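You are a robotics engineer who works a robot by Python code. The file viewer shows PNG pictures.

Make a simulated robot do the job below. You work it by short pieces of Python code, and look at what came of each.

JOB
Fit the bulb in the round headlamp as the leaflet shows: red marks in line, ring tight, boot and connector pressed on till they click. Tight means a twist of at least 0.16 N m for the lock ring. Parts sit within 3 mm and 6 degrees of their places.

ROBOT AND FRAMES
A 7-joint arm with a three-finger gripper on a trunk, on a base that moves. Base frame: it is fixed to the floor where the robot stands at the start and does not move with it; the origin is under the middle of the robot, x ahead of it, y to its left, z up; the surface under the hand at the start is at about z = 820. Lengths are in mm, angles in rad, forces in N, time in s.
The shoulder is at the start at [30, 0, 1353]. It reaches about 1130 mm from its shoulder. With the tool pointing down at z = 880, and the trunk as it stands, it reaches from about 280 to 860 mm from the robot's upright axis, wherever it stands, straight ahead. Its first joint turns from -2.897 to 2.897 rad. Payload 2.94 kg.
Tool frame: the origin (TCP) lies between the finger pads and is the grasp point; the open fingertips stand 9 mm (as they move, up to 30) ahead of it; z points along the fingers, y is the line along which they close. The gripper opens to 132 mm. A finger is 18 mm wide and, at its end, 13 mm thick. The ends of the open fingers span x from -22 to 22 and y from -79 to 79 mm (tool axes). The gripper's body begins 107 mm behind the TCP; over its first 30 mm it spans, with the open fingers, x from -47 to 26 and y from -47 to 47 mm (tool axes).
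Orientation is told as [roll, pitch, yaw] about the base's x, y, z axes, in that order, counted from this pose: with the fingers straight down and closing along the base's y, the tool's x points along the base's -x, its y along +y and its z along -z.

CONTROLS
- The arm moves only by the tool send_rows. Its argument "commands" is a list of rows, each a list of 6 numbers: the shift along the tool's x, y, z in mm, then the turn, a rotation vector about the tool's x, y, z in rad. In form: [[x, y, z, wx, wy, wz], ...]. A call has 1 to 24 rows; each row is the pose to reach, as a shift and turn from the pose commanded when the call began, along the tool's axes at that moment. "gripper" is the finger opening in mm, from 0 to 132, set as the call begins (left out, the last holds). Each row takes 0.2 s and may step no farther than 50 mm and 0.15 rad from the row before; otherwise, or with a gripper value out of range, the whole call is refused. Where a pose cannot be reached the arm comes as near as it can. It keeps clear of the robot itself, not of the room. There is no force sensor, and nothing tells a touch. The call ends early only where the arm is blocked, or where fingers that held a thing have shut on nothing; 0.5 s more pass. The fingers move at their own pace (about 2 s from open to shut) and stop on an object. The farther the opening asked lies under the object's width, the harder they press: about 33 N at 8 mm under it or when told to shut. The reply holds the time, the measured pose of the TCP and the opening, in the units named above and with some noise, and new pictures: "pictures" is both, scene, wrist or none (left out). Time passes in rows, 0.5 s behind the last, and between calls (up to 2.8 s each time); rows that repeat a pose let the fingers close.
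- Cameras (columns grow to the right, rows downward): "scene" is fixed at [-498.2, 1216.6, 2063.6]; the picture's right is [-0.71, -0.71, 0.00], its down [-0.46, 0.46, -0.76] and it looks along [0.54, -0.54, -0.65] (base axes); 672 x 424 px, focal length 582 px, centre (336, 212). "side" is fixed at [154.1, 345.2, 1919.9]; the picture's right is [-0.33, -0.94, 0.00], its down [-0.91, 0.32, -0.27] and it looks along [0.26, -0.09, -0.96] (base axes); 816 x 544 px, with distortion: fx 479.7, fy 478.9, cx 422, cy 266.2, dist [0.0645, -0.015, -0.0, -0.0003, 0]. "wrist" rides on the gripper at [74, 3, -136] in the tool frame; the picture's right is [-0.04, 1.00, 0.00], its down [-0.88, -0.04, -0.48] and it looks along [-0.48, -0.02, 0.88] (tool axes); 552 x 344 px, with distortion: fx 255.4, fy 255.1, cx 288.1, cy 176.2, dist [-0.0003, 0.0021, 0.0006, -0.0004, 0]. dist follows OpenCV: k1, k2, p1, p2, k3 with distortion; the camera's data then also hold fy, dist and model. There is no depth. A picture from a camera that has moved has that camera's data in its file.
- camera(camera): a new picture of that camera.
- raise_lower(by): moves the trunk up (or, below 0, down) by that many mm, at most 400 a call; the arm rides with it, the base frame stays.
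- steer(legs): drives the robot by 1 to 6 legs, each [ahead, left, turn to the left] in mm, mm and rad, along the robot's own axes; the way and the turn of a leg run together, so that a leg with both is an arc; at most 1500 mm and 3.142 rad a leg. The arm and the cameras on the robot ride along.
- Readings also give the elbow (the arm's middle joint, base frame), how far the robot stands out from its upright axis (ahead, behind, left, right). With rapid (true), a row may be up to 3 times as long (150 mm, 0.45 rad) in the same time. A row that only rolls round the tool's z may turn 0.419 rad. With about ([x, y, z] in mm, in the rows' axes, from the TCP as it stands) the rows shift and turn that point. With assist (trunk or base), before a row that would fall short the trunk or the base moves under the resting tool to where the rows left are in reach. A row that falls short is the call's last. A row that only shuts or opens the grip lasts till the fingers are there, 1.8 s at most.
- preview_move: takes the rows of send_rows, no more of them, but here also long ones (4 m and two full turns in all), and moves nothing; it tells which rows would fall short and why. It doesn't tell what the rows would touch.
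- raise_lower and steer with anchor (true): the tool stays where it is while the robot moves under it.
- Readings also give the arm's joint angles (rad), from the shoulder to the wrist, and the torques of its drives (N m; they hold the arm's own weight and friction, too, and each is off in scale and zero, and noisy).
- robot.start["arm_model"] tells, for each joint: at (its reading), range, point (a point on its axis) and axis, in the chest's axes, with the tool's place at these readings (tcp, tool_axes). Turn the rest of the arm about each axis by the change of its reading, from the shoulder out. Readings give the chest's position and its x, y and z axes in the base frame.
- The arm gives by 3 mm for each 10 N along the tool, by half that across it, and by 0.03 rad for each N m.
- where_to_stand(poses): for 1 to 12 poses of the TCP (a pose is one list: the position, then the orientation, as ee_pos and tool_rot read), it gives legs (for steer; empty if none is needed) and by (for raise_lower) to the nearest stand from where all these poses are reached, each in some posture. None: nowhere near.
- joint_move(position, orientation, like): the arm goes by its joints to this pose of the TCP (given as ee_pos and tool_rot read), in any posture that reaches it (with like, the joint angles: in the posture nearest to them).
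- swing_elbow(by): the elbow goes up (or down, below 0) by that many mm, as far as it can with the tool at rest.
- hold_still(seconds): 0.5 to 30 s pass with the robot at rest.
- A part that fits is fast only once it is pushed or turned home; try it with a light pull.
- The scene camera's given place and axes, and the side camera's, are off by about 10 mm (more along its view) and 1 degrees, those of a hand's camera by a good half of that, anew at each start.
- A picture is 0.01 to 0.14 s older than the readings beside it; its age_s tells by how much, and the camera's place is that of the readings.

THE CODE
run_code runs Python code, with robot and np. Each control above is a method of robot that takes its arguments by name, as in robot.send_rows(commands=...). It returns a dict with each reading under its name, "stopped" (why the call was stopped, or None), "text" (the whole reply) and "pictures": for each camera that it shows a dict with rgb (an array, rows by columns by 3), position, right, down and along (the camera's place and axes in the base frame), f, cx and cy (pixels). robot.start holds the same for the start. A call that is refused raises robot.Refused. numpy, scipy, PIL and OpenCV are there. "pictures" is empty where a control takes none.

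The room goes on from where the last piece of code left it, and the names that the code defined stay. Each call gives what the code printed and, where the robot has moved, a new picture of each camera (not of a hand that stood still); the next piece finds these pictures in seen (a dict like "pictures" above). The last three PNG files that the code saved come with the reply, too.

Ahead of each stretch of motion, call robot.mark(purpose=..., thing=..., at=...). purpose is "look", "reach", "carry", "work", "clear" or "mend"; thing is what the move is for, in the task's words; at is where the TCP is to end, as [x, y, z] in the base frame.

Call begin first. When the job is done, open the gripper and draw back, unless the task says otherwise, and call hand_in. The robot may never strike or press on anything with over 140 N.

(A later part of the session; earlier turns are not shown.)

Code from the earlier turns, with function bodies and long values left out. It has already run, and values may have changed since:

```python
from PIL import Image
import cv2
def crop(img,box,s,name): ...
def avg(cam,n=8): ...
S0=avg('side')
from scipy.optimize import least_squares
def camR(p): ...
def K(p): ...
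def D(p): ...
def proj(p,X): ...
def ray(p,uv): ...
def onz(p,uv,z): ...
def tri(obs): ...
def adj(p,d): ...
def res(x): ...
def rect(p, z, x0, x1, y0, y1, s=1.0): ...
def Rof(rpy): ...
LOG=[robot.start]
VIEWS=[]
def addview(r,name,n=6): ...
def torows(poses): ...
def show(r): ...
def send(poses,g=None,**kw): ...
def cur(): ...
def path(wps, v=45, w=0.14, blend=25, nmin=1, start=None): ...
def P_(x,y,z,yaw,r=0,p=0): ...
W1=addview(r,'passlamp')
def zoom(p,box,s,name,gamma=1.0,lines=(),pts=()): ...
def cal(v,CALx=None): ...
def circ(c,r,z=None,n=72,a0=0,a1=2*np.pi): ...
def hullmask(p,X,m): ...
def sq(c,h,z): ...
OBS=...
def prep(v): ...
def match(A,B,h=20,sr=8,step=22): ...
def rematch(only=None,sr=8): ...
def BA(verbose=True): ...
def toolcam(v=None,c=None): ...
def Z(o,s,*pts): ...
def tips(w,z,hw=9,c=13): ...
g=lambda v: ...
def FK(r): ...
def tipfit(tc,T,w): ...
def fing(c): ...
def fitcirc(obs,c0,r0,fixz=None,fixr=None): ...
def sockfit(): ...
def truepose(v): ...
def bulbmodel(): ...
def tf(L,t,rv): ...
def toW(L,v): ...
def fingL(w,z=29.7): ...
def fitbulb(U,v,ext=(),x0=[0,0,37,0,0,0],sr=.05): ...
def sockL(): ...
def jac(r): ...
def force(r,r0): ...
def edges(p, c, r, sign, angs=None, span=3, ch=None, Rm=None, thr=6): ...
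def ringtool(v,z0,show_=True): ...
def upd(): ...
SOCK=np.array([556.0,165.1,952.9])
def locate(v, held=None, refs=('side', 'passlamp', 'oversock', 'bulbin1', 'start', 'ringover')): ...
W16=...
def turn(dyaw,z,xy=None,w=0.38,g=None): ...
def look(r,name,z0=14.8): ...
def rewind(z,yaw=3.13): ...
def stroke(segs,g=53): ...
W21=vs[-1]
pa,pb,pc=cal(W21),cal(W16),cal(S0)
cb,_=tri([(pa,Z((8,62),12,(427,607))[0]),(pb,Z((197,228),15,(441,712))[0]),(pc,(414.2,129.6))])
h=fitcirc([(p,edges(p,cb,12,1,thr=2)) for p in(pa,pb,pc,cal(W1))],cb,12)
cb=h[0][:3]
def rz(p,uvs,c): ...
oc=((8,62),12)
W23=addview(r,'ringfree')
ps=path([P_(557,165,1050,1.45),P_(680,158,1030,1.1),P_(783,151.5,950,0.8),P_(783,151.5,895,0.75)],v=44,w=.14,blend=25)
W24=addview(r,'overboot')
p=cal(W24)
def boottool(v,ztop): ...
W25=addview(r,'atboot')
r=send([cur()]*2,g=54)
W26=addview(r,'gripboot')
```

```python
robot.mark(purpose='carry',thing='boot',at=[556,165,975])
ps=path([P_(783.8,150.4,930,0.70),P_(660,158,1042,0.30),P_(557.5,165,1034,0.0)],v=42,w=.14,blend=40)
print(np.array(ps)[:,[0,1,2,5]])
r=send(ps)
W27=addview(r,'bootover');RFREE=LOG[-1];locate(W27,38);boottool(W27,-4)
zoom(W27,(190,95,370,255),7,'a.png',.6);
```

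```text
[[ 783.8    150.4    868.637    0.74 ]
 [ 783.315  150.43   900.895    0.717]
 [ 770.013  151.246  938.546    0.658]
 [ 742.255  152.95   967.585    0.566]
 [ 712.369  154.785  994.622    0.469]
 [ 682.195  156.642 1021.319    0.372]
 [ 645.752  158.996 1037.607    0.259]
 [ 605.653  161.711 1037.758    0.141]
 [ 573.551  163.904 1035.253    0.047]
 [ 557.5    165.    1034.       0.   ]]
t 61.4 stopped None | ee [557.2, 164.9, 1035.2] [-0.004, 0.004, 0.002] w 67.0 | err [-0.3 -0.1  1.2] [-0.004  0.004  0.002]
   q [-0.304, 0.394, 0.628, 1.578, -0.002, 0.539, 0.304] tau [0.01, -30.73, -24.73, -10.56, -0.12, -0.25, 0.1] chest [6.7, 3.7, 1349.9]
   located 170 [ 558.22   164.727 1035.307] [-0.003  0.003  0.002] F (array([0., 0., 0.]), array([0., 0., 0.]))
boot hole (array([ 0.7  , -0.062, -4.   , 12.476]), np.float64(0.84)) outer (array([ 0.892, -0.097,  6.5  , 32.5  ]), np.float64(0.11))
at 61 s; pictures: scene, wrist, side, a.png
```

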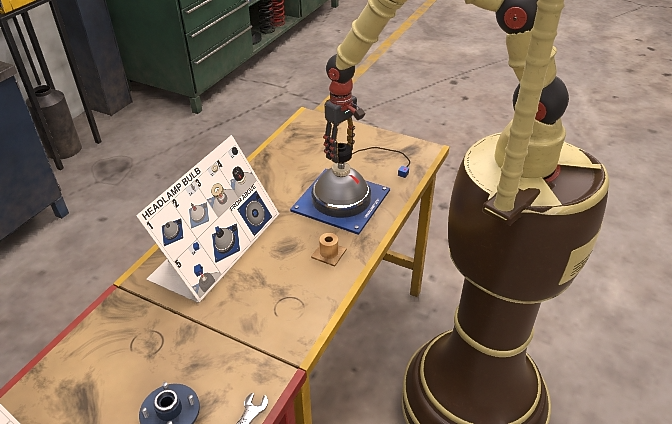

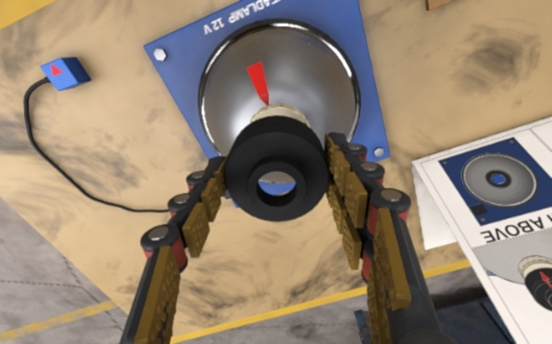

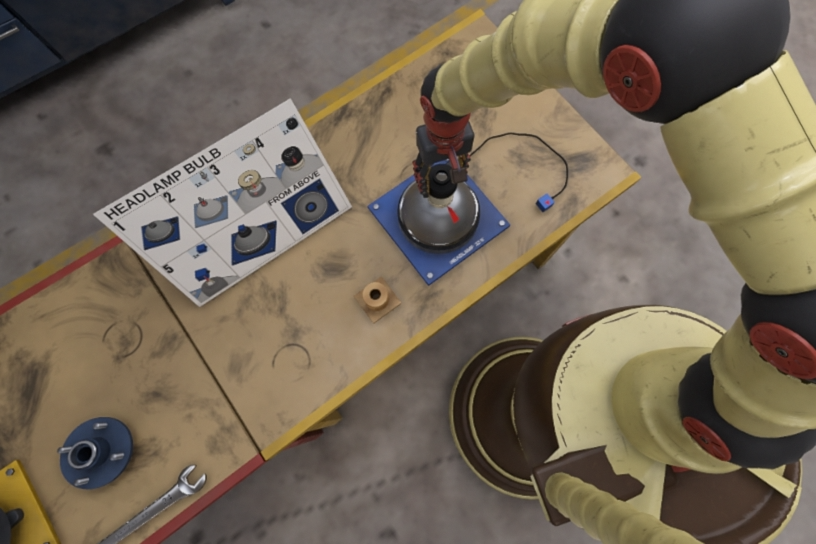

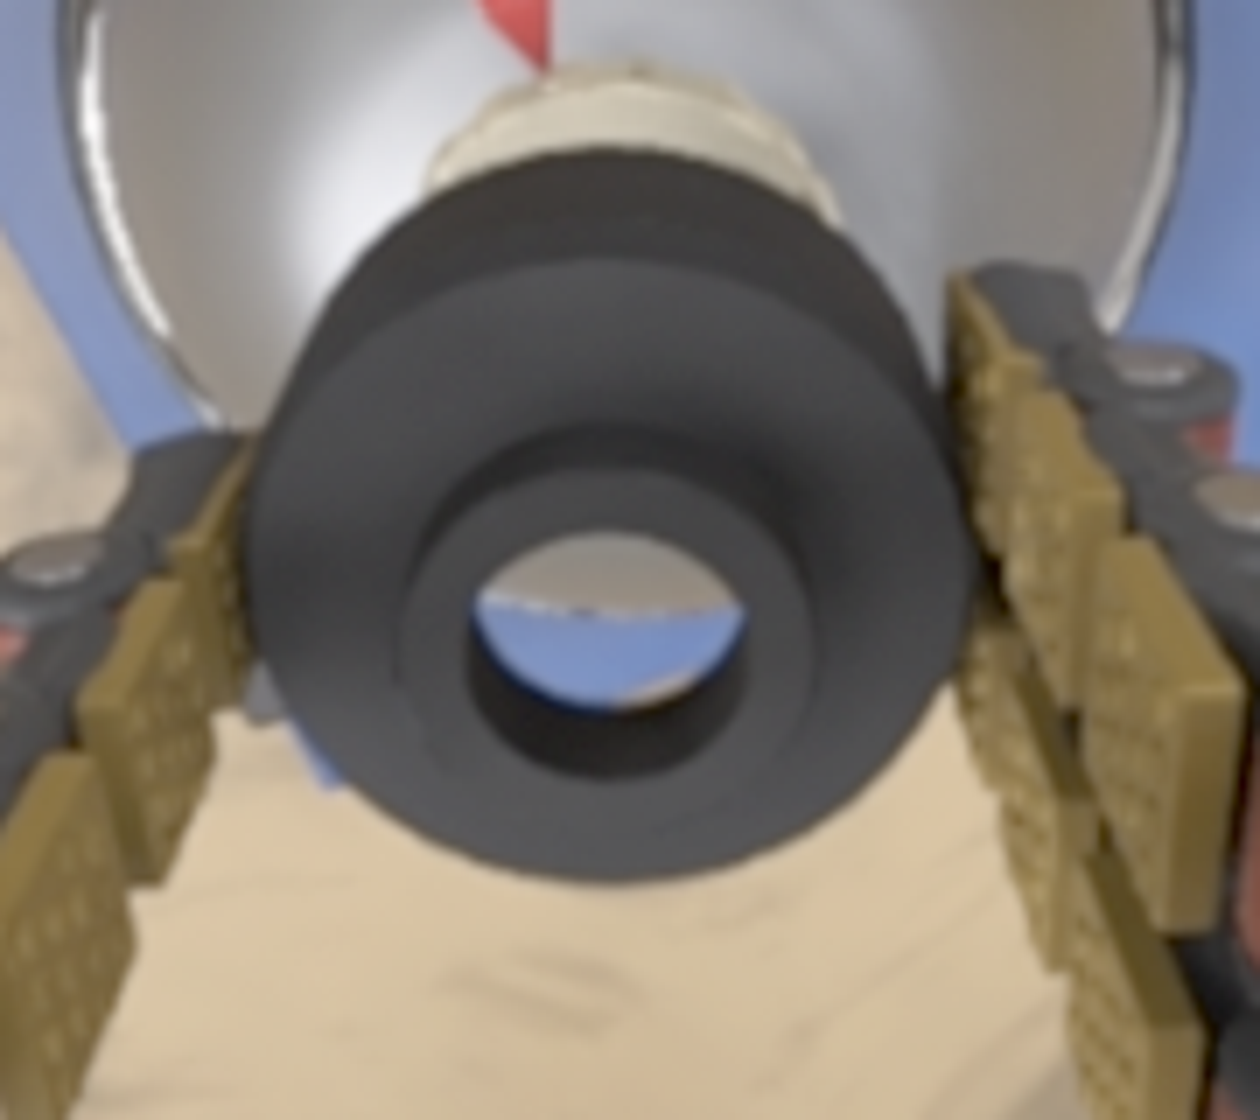

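```python
r=send(path([P_(556.4,165.5,1022,0),P_(556.4,165.5,997,0)],v=14,blend=3))
W28=addview(r,'bootlow');locate(W28,38);boottool(W28,-4);RFREE=LOG[-1]
zoom(cal(W28),(190,95,370,255),7,'a.png',.6,[circ([556.3,165.1,977],10.2)]);
```

```text
t 62.7 stopped None | ee [554.8, 165.6, 999.3] [0.001, -0.002, 0.001] w 67.0 | err [-1.6  0.1  2.3] [ 0.001 -0.002  0.001]
   q [-0.304, 0.447, 0.656, 1.557, 0.003, 0.475, 0.302] tau [0.4, -31.45, -23.86, -9.53, -0.1, -0.32, 0.1] chest [6.8, 4.0, 1349.9]
   located 147 [555.601 165.501 998.845] [0.    0.    0.002] F (array([-2.797, -1.625,  2.868]), array([ 0.02, -0.07,  0.  ]))
boot hole (array([-0.308, -0.33 , -4.   , 11.816]), np.float64(0.41)) outer (array([ 0.77 , -0.156,  6.5  , 32.5  ]), np.float64(0.58))
at 63 s; pictures: scene, wrist, side, a.png
```

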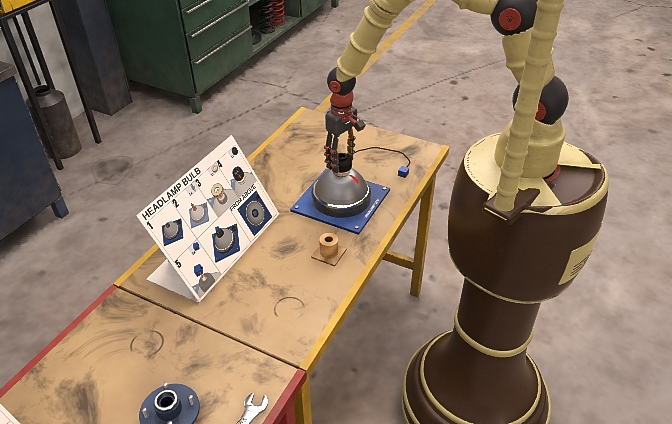

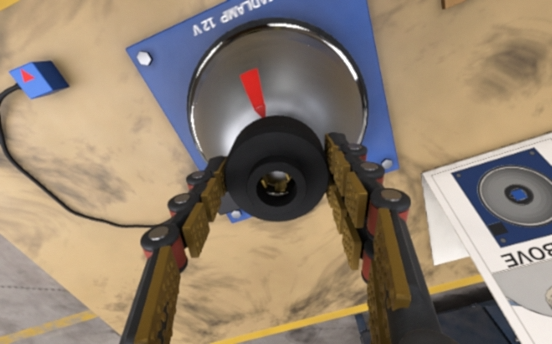

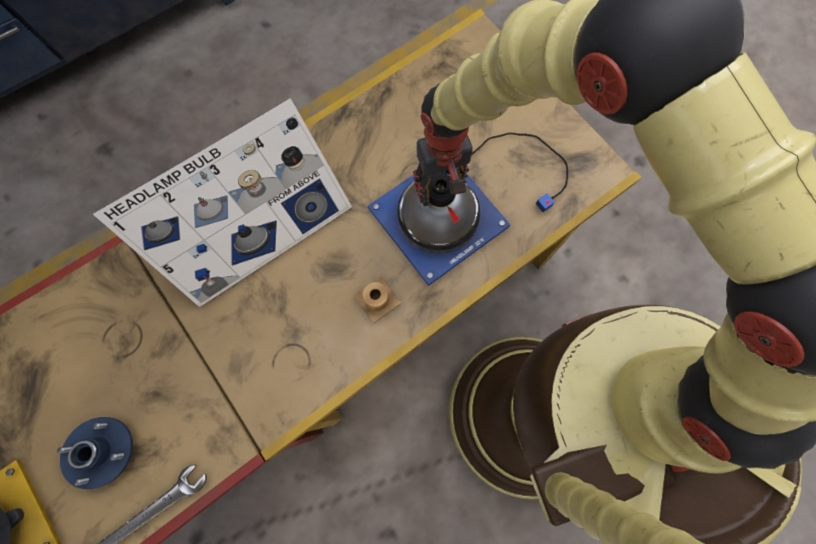

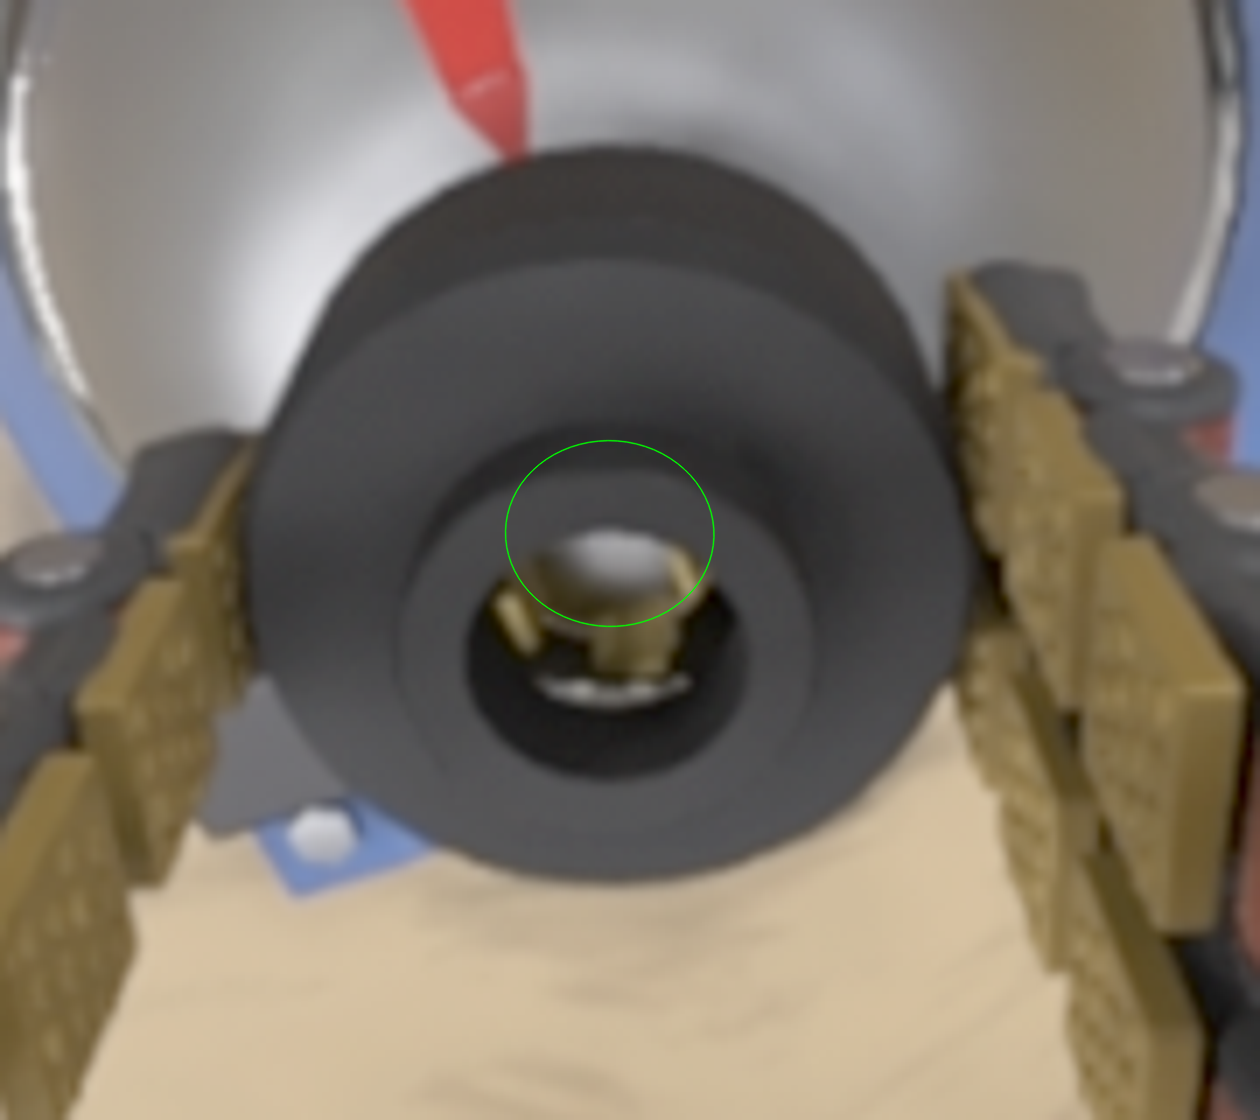

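```python
robot.mark(purpose='work',thing='boot',at=[556.5,165.2,971])
r=send([P_(557.3,165.2,z,0) for z in (995,990,984,978,973,970)])
W29=addview(r,'bootpress');locate(W29,38);boottool(W29,-4)
zoom(cal(W29),(190,95,370,255),7,'a.png',.6,[circ([556.3,165.1,977],10.2)]);
C29=avg('scene',4);zoom(cal(C29),(315,145,370,195),20,'b.png',.6,[circ(SOCK,33.5,936)]);
```

```text
t 64.2 stopped None | ee [555.3, 165.2, 972.5] [0.001, -0.002, -0.001] w 67.0 | err [-2.   0.   2.5] [ 0.001 -0.002 -0.001]
   q [-0.304, 0.494, 0.67, 1.531, 0.002, 0.44, 0.3] tau [-0.47, -30.95, -22.91, -8.73, -0.21, -0.3, 0.2] chest [6.9, 3.9, 1350.0]
   located 131 [556.37  165.083 972.824] [0.    0.    0.002] F (array([-1.774,  1.115, -0.119]), array([-0.11,  0.02,  0.1 ]))
boot hole (array([-0.039, -0.345, -4.   , 12.281]), np.float64(0.55)) outer (array([ 0.762, -0.301,  6.5  , 32.5  ]), np.float64(0.6))
at 64 s; pictures: scene, wrist, side, a.png, b.png
```

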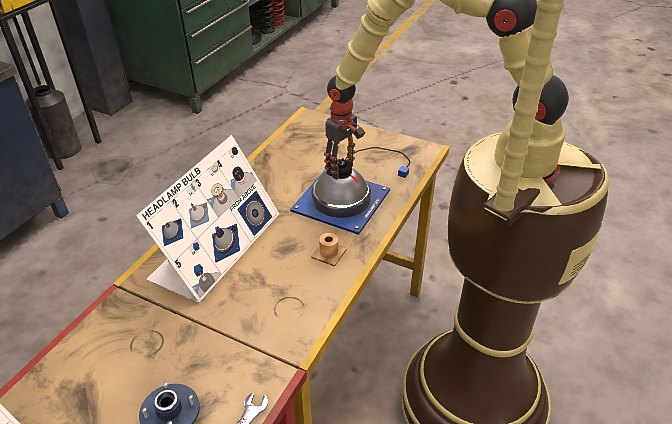

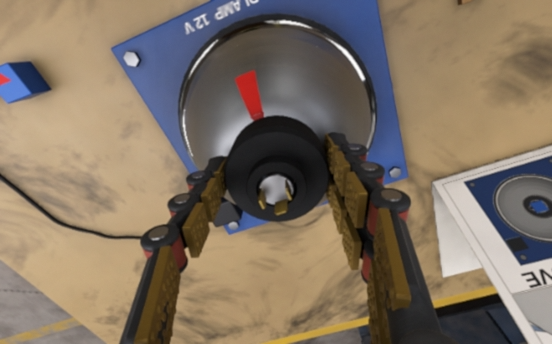

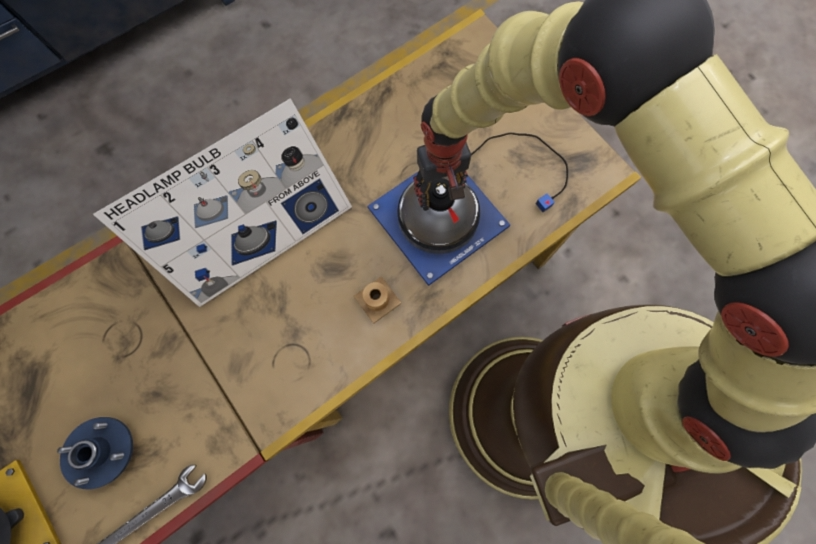

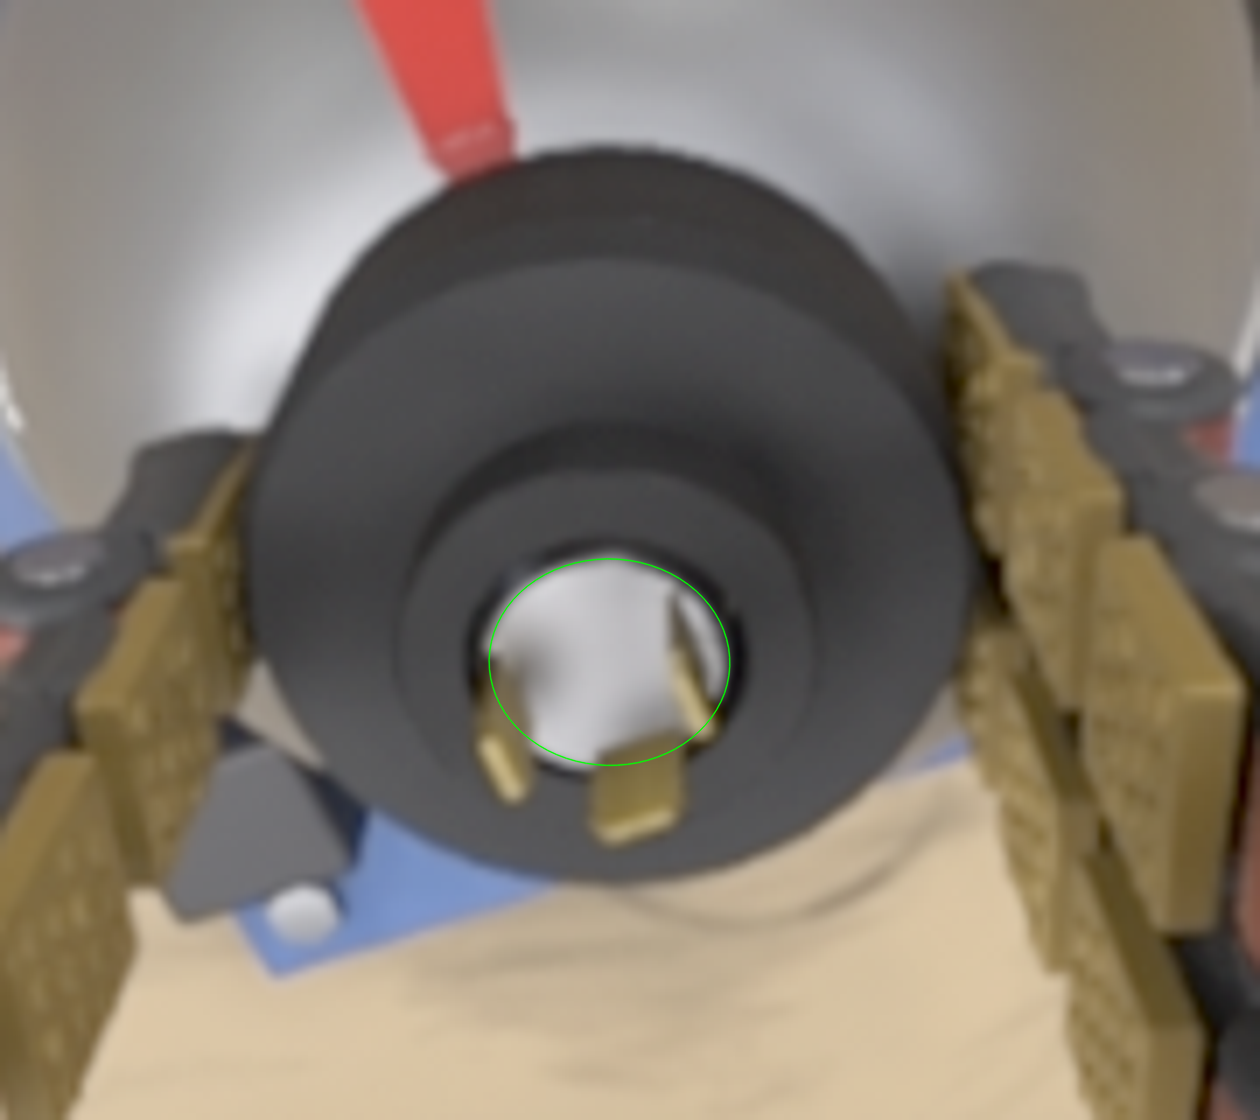

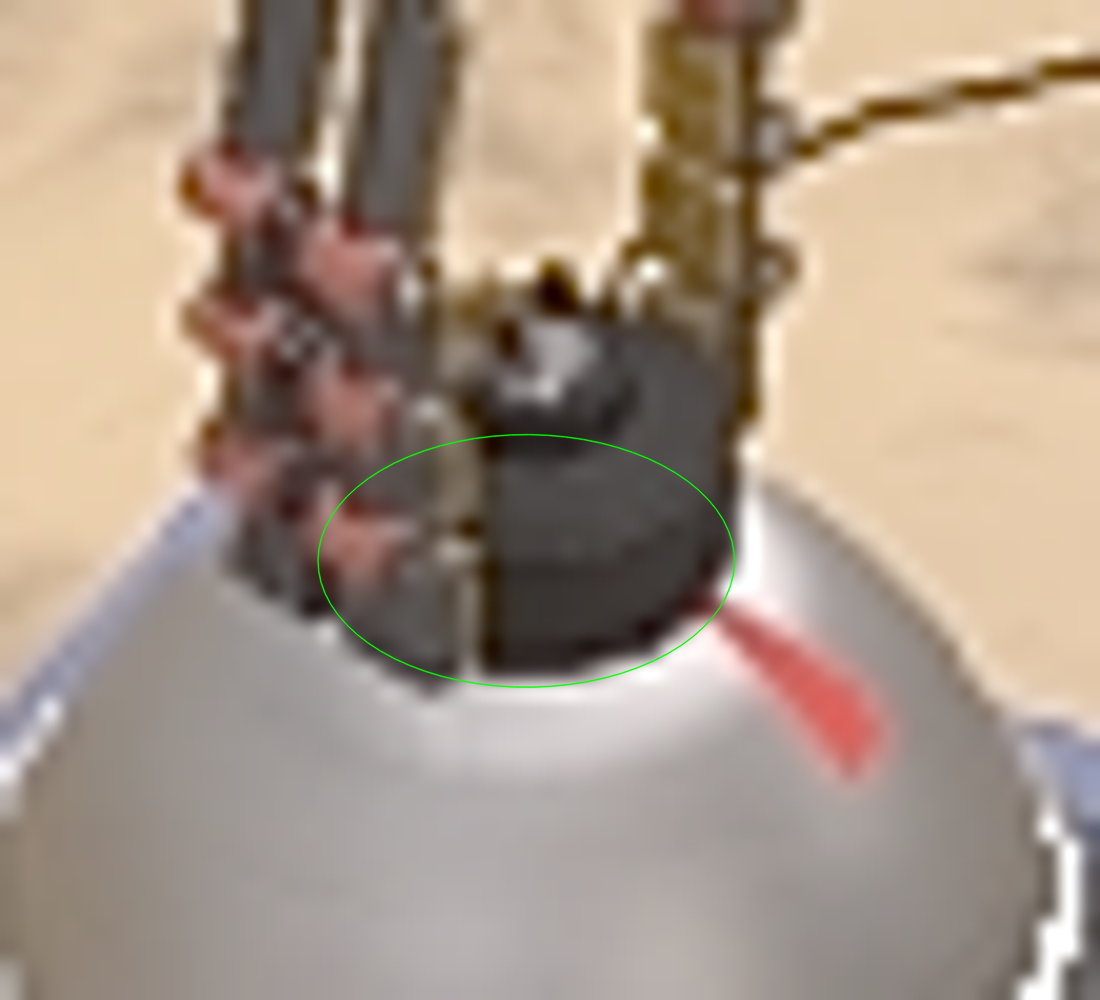

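```python
RFREE=LOG[-1]
r=send([P_(557.3,165.2,z,0) for z in (967,964,961,960)])
W30=addview(r,'bootpress2');locate(W30,38);boottool(W30,-4)
zoom(cal(W30),(190,95,370,255),7,'a.png',.6,[circ([556.3,165.1,977],10.2)]);
```

```text
t 65.0 stopped None | ee [555.9, 165.0, 971.7] [0.003, -0.003, 0.001] w 67.2 | err [-1.4 -0.2 11.7] [ 0.003 -0.003  0.001]
   q [-0.302, 0.506, 0.668, 1.518, 0.002, 0.443, 0.298] tau [0.36, -21.22, -16.64, -7.6, 0.03, -1.41, 0.19] chest [3.2, 2.6, 1350.8]
   located 133 [556.884 164.831 971.842] [ 0.001 -0.002  0.003] F (array([  6.077,   0.278, -21.705]), array([ 0.24, -1.11, -0.01]))
boot hole (array([-0.071, -0.151, -4.   , 12.346]), np.float64(0.41)) outer (array([ 0.768, -0.306,  6.5  , 32.5  ]), np.float64(0.61))
at 65 s; pictures: scene, wrist, side, a.png
```

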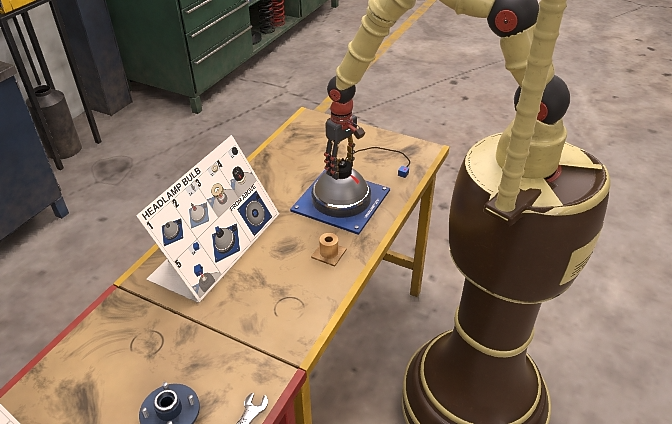

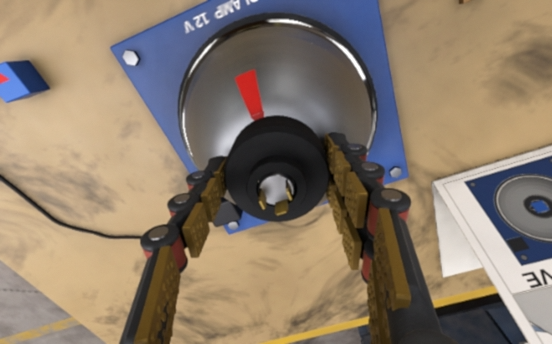

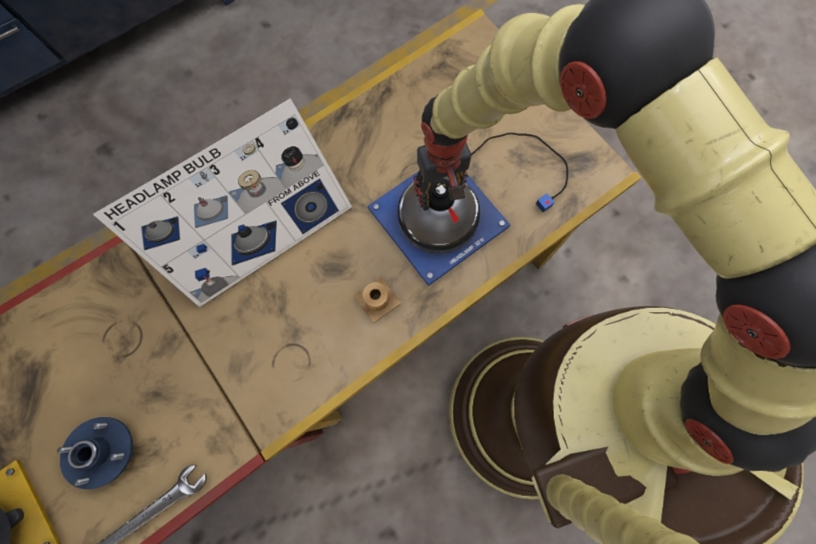

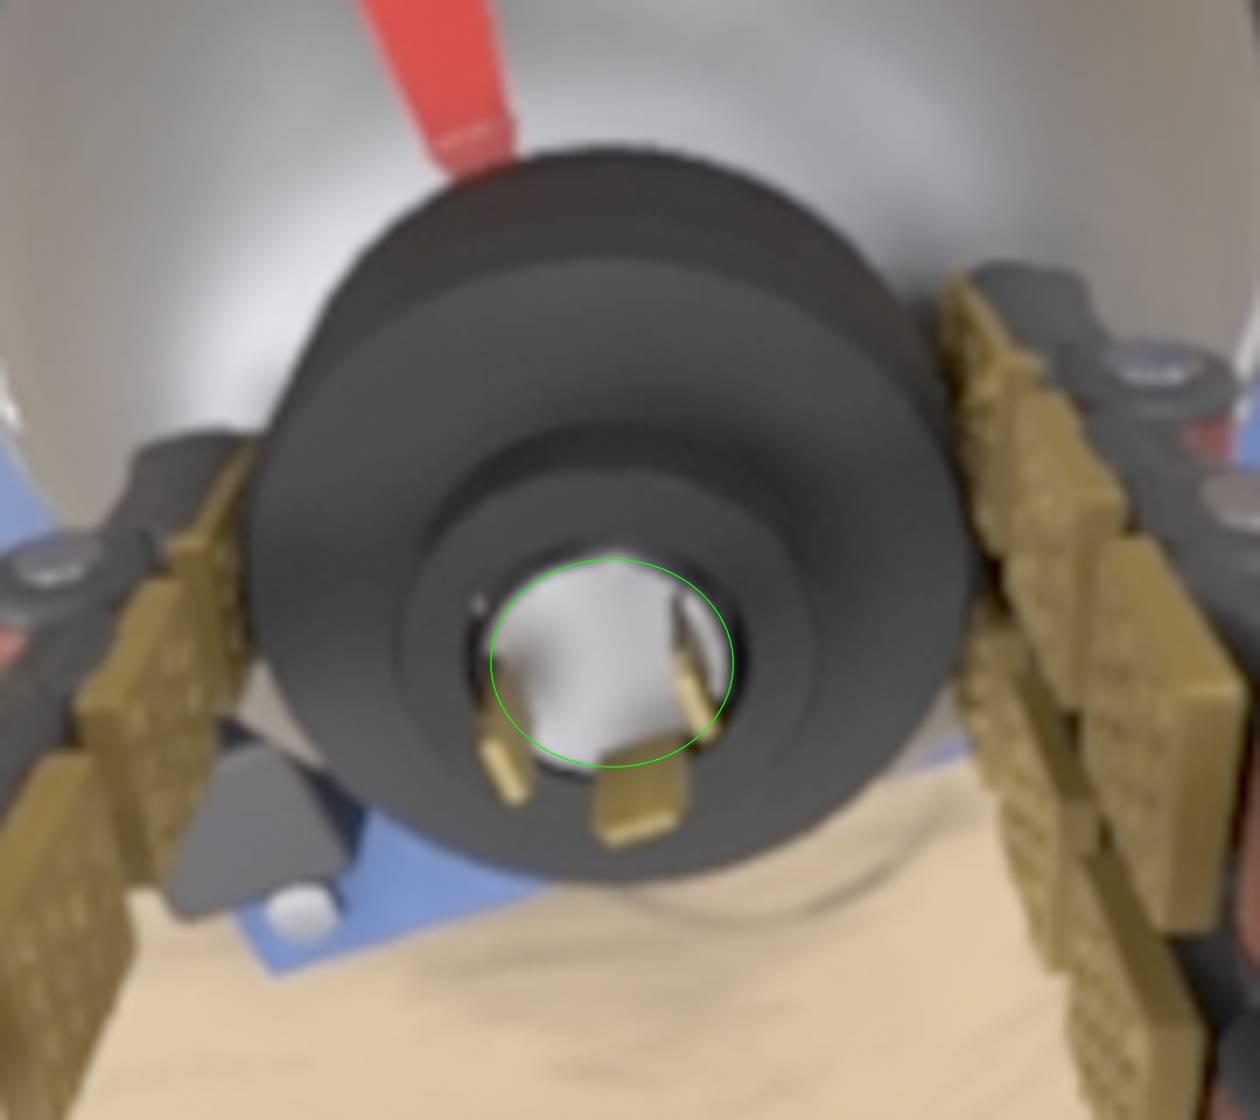

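```python
r=send([P_(557.3,165.2,z,0) for z in (965,970,972.5,973.5)])
W31=addview(r,'bootpull');locate(W31,38);boottool(W31,-4)
bx=(245,160,310,225)
Image.fromarray(np.hstack([zoom(v,bx,9,None,.6) for v in(W29,W30,W31)])).save('a.png')
def shift(a,b,bx,sr=5):
    ga=cv2.resize(a['rgb'],None,fx=8,fy=8,interpolation=cv2.INTER_CUBIC);gb=cv2.resize(b['rgb'],None,fx=8,fy=8,interpolation=cv2.INTER_CUBIC)
    x0,y0,x1,y1=[8*k for k in bx];s=8*sr
    c=cv2.matchTemplate(gb[y0-s:y1+s,x0-s:x1+s],ga[y0:y1,x0:x1],cv2.TM_CCOEFF_NORMED);i,j=np.unravel_index(c.argmax(),c.shape);return (j-s)/8,(i-s)/8,round(float(c.max()),3)
print(shift(W30,W29,(272,202,292,219)),shift(W30,W31,(272,202,292,219)))
```

```text
t 66.3 stopped None | ee [554.2, 165.5, 977.2] [0.003, -0.003, 0.001] w 66.6 | err [-3.1  0.3  3.7] [ 0.003 -0.003  0.001]
   q [-0.304, 0.483, 0.67, 1.538, 0.002, 0.442, 0.3] tau [0.07, -30.68, -23.54, -9.32, -0.2, -0.22, 0.21] chest [7.3, 3.8, 1351.6]
   located 136 [555.788 165.492 977.192] [ 0.001 -0.003  0.002] F (array([ 1.899, -0.445, -1.338]), array([0.01, 0.08, 0.01]))
boot hole (array([ 0.352, -0.122, -4.   , 12.28 ]), np.float64(0.5)) outer (array([ 0.71 , -0.291,  6.5  , 32.5  ]), np.float64(0.52))
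(np.float64(-0.375), np.float64(-0.25), 0.993) (np.float64(-0.5), np.float64(-3.75), 0.939)
at 66 s; pictures: scene, wrist, side, a.png
```

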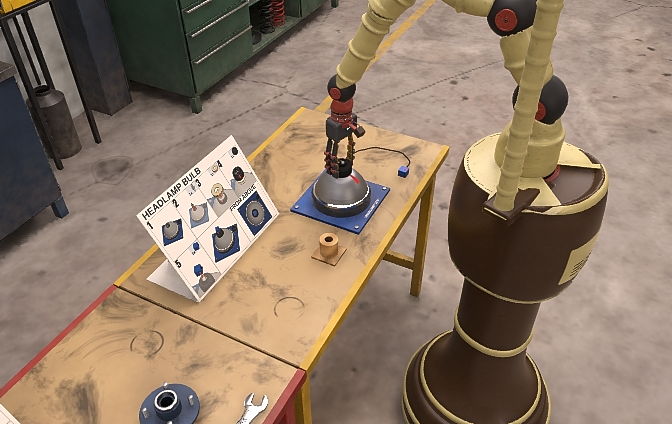

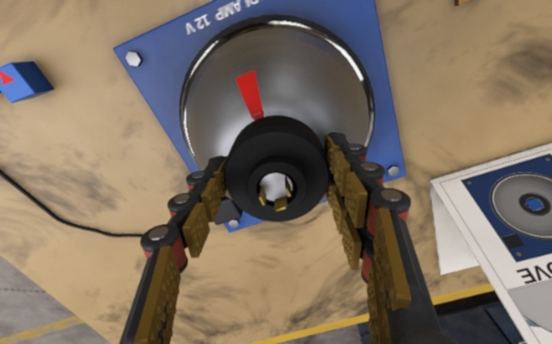

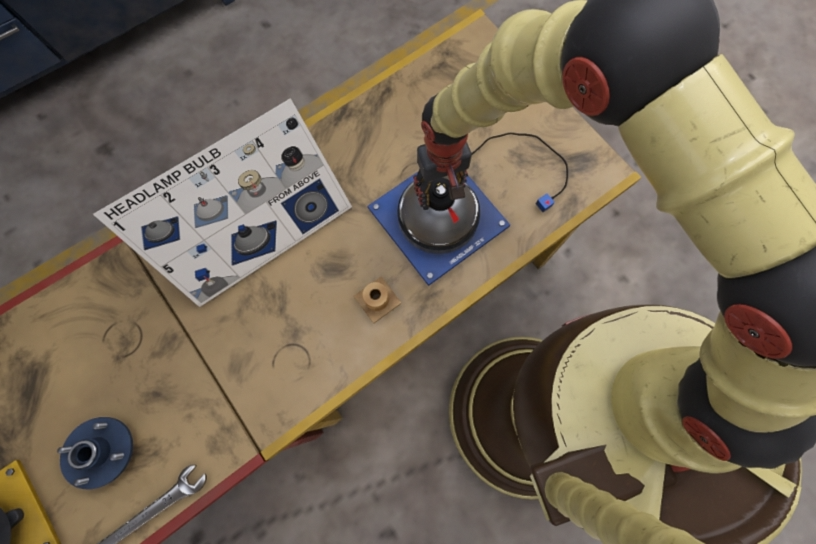

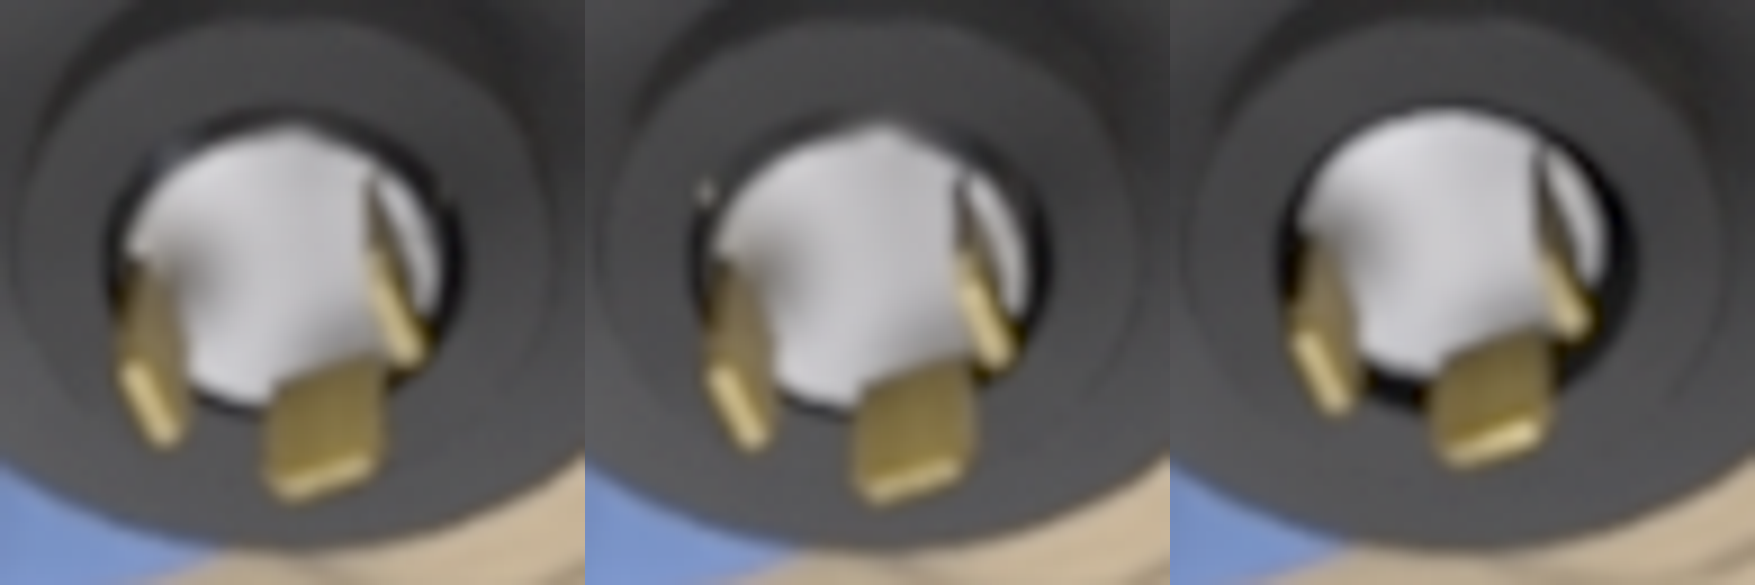

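```python
robot.mark(purpose='mend',thing='boot',at=[556.5,165.2,998])
r=send([P_(557.6,165.0,z,0) for z in (979,988,994,995)])
W32=addview(r,'bootup');locate(W32,38)
robot.mark(purpose='work',thing='boot',at=[556.5,165.2,972])
def fz(r):
    # vertical force with a gravity model fitted to the free poses near the lamp
    J=jac(r); tau=np.array(r['joint torques']); d=tau-grav(r)
    return np.linalg.lstsq(J[:6,:3]*WT[:,None],d[:6]*WT,rcond=None)[0]
def feat(r):
    q=np.array(r['joint angles']); a=np.cumsum(q[1:4]); return np.r_[1,np.sin(a),np.cos(a)]
free=[l for l in LOG if l['clock'] in (0.0,3.0,5.1,6.4,7.5,10.4,11.8,12.9,14.6,18.2,19.5,21.1,24.8,26.4,36.4,48.1,53.7,56.3,57.4,58.8,61.4,62.7,66.3)]+[LOG[-1]]
A_=np.array([feat(l) for l in free]);T_=np.array([l['joint torques'] for l in free]);mA=A_.mean(0);mT=T_.mean(0)
G_=np.linalg.solve((A_-mA).T@(A_-mA)+1e-3*np.eye(7),(A_-mA).T@(T_-mT))
grav=lambda r: mT+(feat(r)-mA)@G_
sd_=np.array([l['joint torques']-grav(l) for l in free]).std(0);WT=1/sd_[:6];print(len(free),sd_)
for l in LOG[6:10]+LOG[-7:]: print(l['clock'],fz(l))
for zs in ((991,985,980,978),(975,),(973,),(971,)):
    r=send([P_(557.6,165.0,z,0) for z in zs])
    v=addview(r,'b%d'%len(VIEWS),3);t,e=locate(v,38);print('   force',fz(r),shift(W30,v,(272,202,292,219),9))
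```

```text
t 67.4 stopped None | ee [554.2, 165.0, 996.7] [0.001, -0.002, 0.001] w 66.6 | err [-3.4  0.   1.7] [ 0.001 -0.002  0.001]
   q [-0.304, 0.45, 0.658, 1.555, 0.003, 0.473, 0.3] tau [0.77, -31.35, -23.81, -9.41, -0.07, -0.35, 0.09] chest [7.4, 3.9, 1351.5]
   located 157 [555.602 165.319 996.889] [0.    0.    0.001] F (array([ 1.836, -1.811,  0.144]), array([ 0.14, -0.05, -0.11]))
24 [0.282 0.39  0.193 0.192 0.06  0.053 0.04 ]
11.8 [ 0.1    0.027 -0.128]
12.9 [-0.246 -0.227  0.895]
13.7 [-0.138  0.656 -8.062]
14.6 [-0.057  0.591 -0.423]
58.8 [ 0.126 -0.093 -0.19 ]
61.4 [-0.177  0.424  0.928]
62.7 [ 0.005  0.33  -0.08 ]
64.2 [-0.15   0.682 -1.732]
65.0 [  4.142   2.257 -21.837]
66.3 [-0.133  0.202 -0.373]
67.4 [ 0.143  0.176 -0.352]
t 68.4 stopped None | ee [555.1, 165.0, 979.4] [0.001, -0.002, 0.001] w 66.6 | err [-2.5  0.   1.4] [ 0.001 -0.002  0.001]
   q [-0.304, 0.482, 0.667, 1.536, 0.003, 0.452, 0.3] tau [0.65, -32.18, -23.9, -9.48, -0.08, -0.34, 0.08] chest [7.4, 3.8, 1351.5]
   located 136 [556.56  165.186 980.025] [0.    0.    0.002] F (array([ 1.058, -1.818,  1.846]), array([ 0.13, -0.04, -0.12]))
   force [0.13  0.258 0.354] (np.float64(-0.375), np.float64(-8.125), 0.896)
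t 69.0 stopped None | ee [555.6, 164.0, 977.6] [0.001, -0.002, -0.001] w 66.6 | err [-2.  -1.   2.6] [ 0.001 -0.002 -0.001]
   q [-0.302, 0.485, 0.668, 1.534, 0.003, 0.447, 0.298] tau [0.68, -31.41, -23.65, -9.37, -0.2, -0.33, 0.13] chest [7.4, 3.8, 1351.5]
   located 133 [556.344 164.589 977.939] [ 0.001 -0.     0.001] F (array([ 1.59 , -1.71 ,  0.234]), array([ 0.01, -0.03, -0.07]))
   force [ 0.319 -0.253 -0.411] (np.float64(0.375), np.float64(-5.75), 0.931)
t 69.4 stopped None | ee [555.2, 166.3, 976.8] [0.001, -0.002, -0.001] w 66.6 | err [-2.4  1.3  3.8] [ 0.001 -0.002 -0.001]
   q [-0.302, 0.49, 0.668, 1.531, 0.003, 0.447, 0.298] tau [0.12, -31.44, -24.48, -9.27, -0.2, -0.29, 0.16] chest [7.3, 3.8, 1351.5]
   located 123 [556.451 164.785 975.881] [0.001 0.    0.001] F (array([ 1.417, -0.689,  0.743]), array([ 0.01,  0.01, -0.04]))
   force [-0.019  0.184  0.945] (np.float64(0.5), np.float64(-4.125), 0.959)
t 69.9 stopped None | ee [554.8, 165.6, 974.5] [0.001, -0.002, -0.001] w 66.6 | err [-2.8  0.6  3.5] [ 0.001 -0.002 -0.001]
   q [-0.302, 0.492, 0.67, 1.531, 0.003, 0.443, 0.298] tau [0.43, -31.59, -23.8, -9.53, -0.24, -0.34, 0.18] chest [7.3, 3.8, 1351.5]
   located 132 [556.471 164.584 974.012] [ 0.001 -0.     0.001] F (array([ 1.615, -1.224,  0.412]), array([-0.03, -0.04, -0.02]))
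   force [ 0.378 -0.166 -0.045] (np.float64(0.375), np.float64(-2.25), 0.973)
at 70 s; pictures: scene, wrist, side
```

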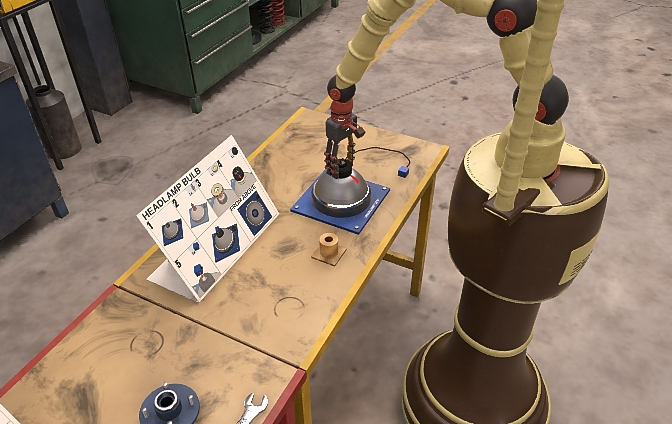

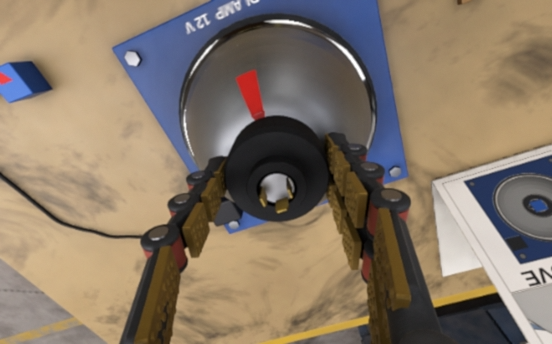

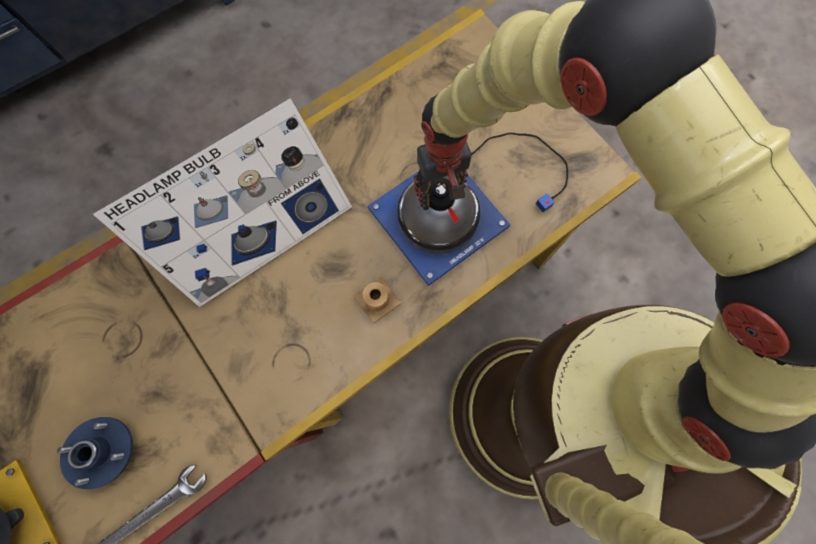

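```python
for zs in ((968,965,962),(958,954,953)):
    r=send([P_(557.3,165.1,z,0) for z in zs])
    v=addview(r,'b%d'%len(VIEWS),3);t,e=locate(v,38);print('   force',fz(r),'blade',shift(W30,v,(272,202,292,219),9),'boot',shift(W30,v,(262,110,300,122),5))
    if r['stopped']:break
Image.fromarray(np.hstack([zoom(u,(215,105,340,230),6,None,.6) for u in(W30,v)])).save('a.png')
```

```text
t 70.7 stopped None | ee [556.1, 164.2, 970.5] [0.003, -0.003, -0.001] w 66.6 | err [-1.2 -0.9  8.5] [ 0.003 -0.003 -0.001]
   q [-0.304, 0.504, 0.67, 1.52, 0.003, 0.443, 0.298] tau [-1.11, -23.25, -17.79, -7.36, 0.01, -0.99, 0.19] chest [3.9, 1.3, 1353.1]
   located 126 [556.757 164.927 971.769] [ 0.002 -0.002  0.001] F (array([  3.163,   2.194, -16.483]), array([ 0.22, -0.69, -0.01]))
   force [  2.099   2.981 -17.145] blade (np.float64(0.125), np.float64(-0.625), 0.993) boot (np.float64(0.0), np.float64(0.0), 1.0)
t 71.4 stopped None | ee [557.2, 165.1, 967.1] [0.001, 0.0, 0.001] w 66.6 | err [-0.1  0.  14.1] [0.001 0.    0.001]
   q [-0.304, 0.522, 0.668, 1.506, 0.002, 0.445, 0.298] tau [0.54, -19.84, -14.92, -7.44, 0.6, -2.29, -0.29] chest [2.4, 0.7, 1352.0]
   located 122 [558.011 164.848 966.377] [-0.     0.001  0.003] F (array([  6.457,   0.064, -24.983]), array([ 0.81, -1.99, -0.49]))
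   force [  6.259   5.298 -29.231] blade (np.float64(-0.25), np.float64(3.25), 0.958) boot (np.float64(-0.5), np.float64(0.375), 0.997)
at 71 s; pictures: scene, wrist, side, a.png
```

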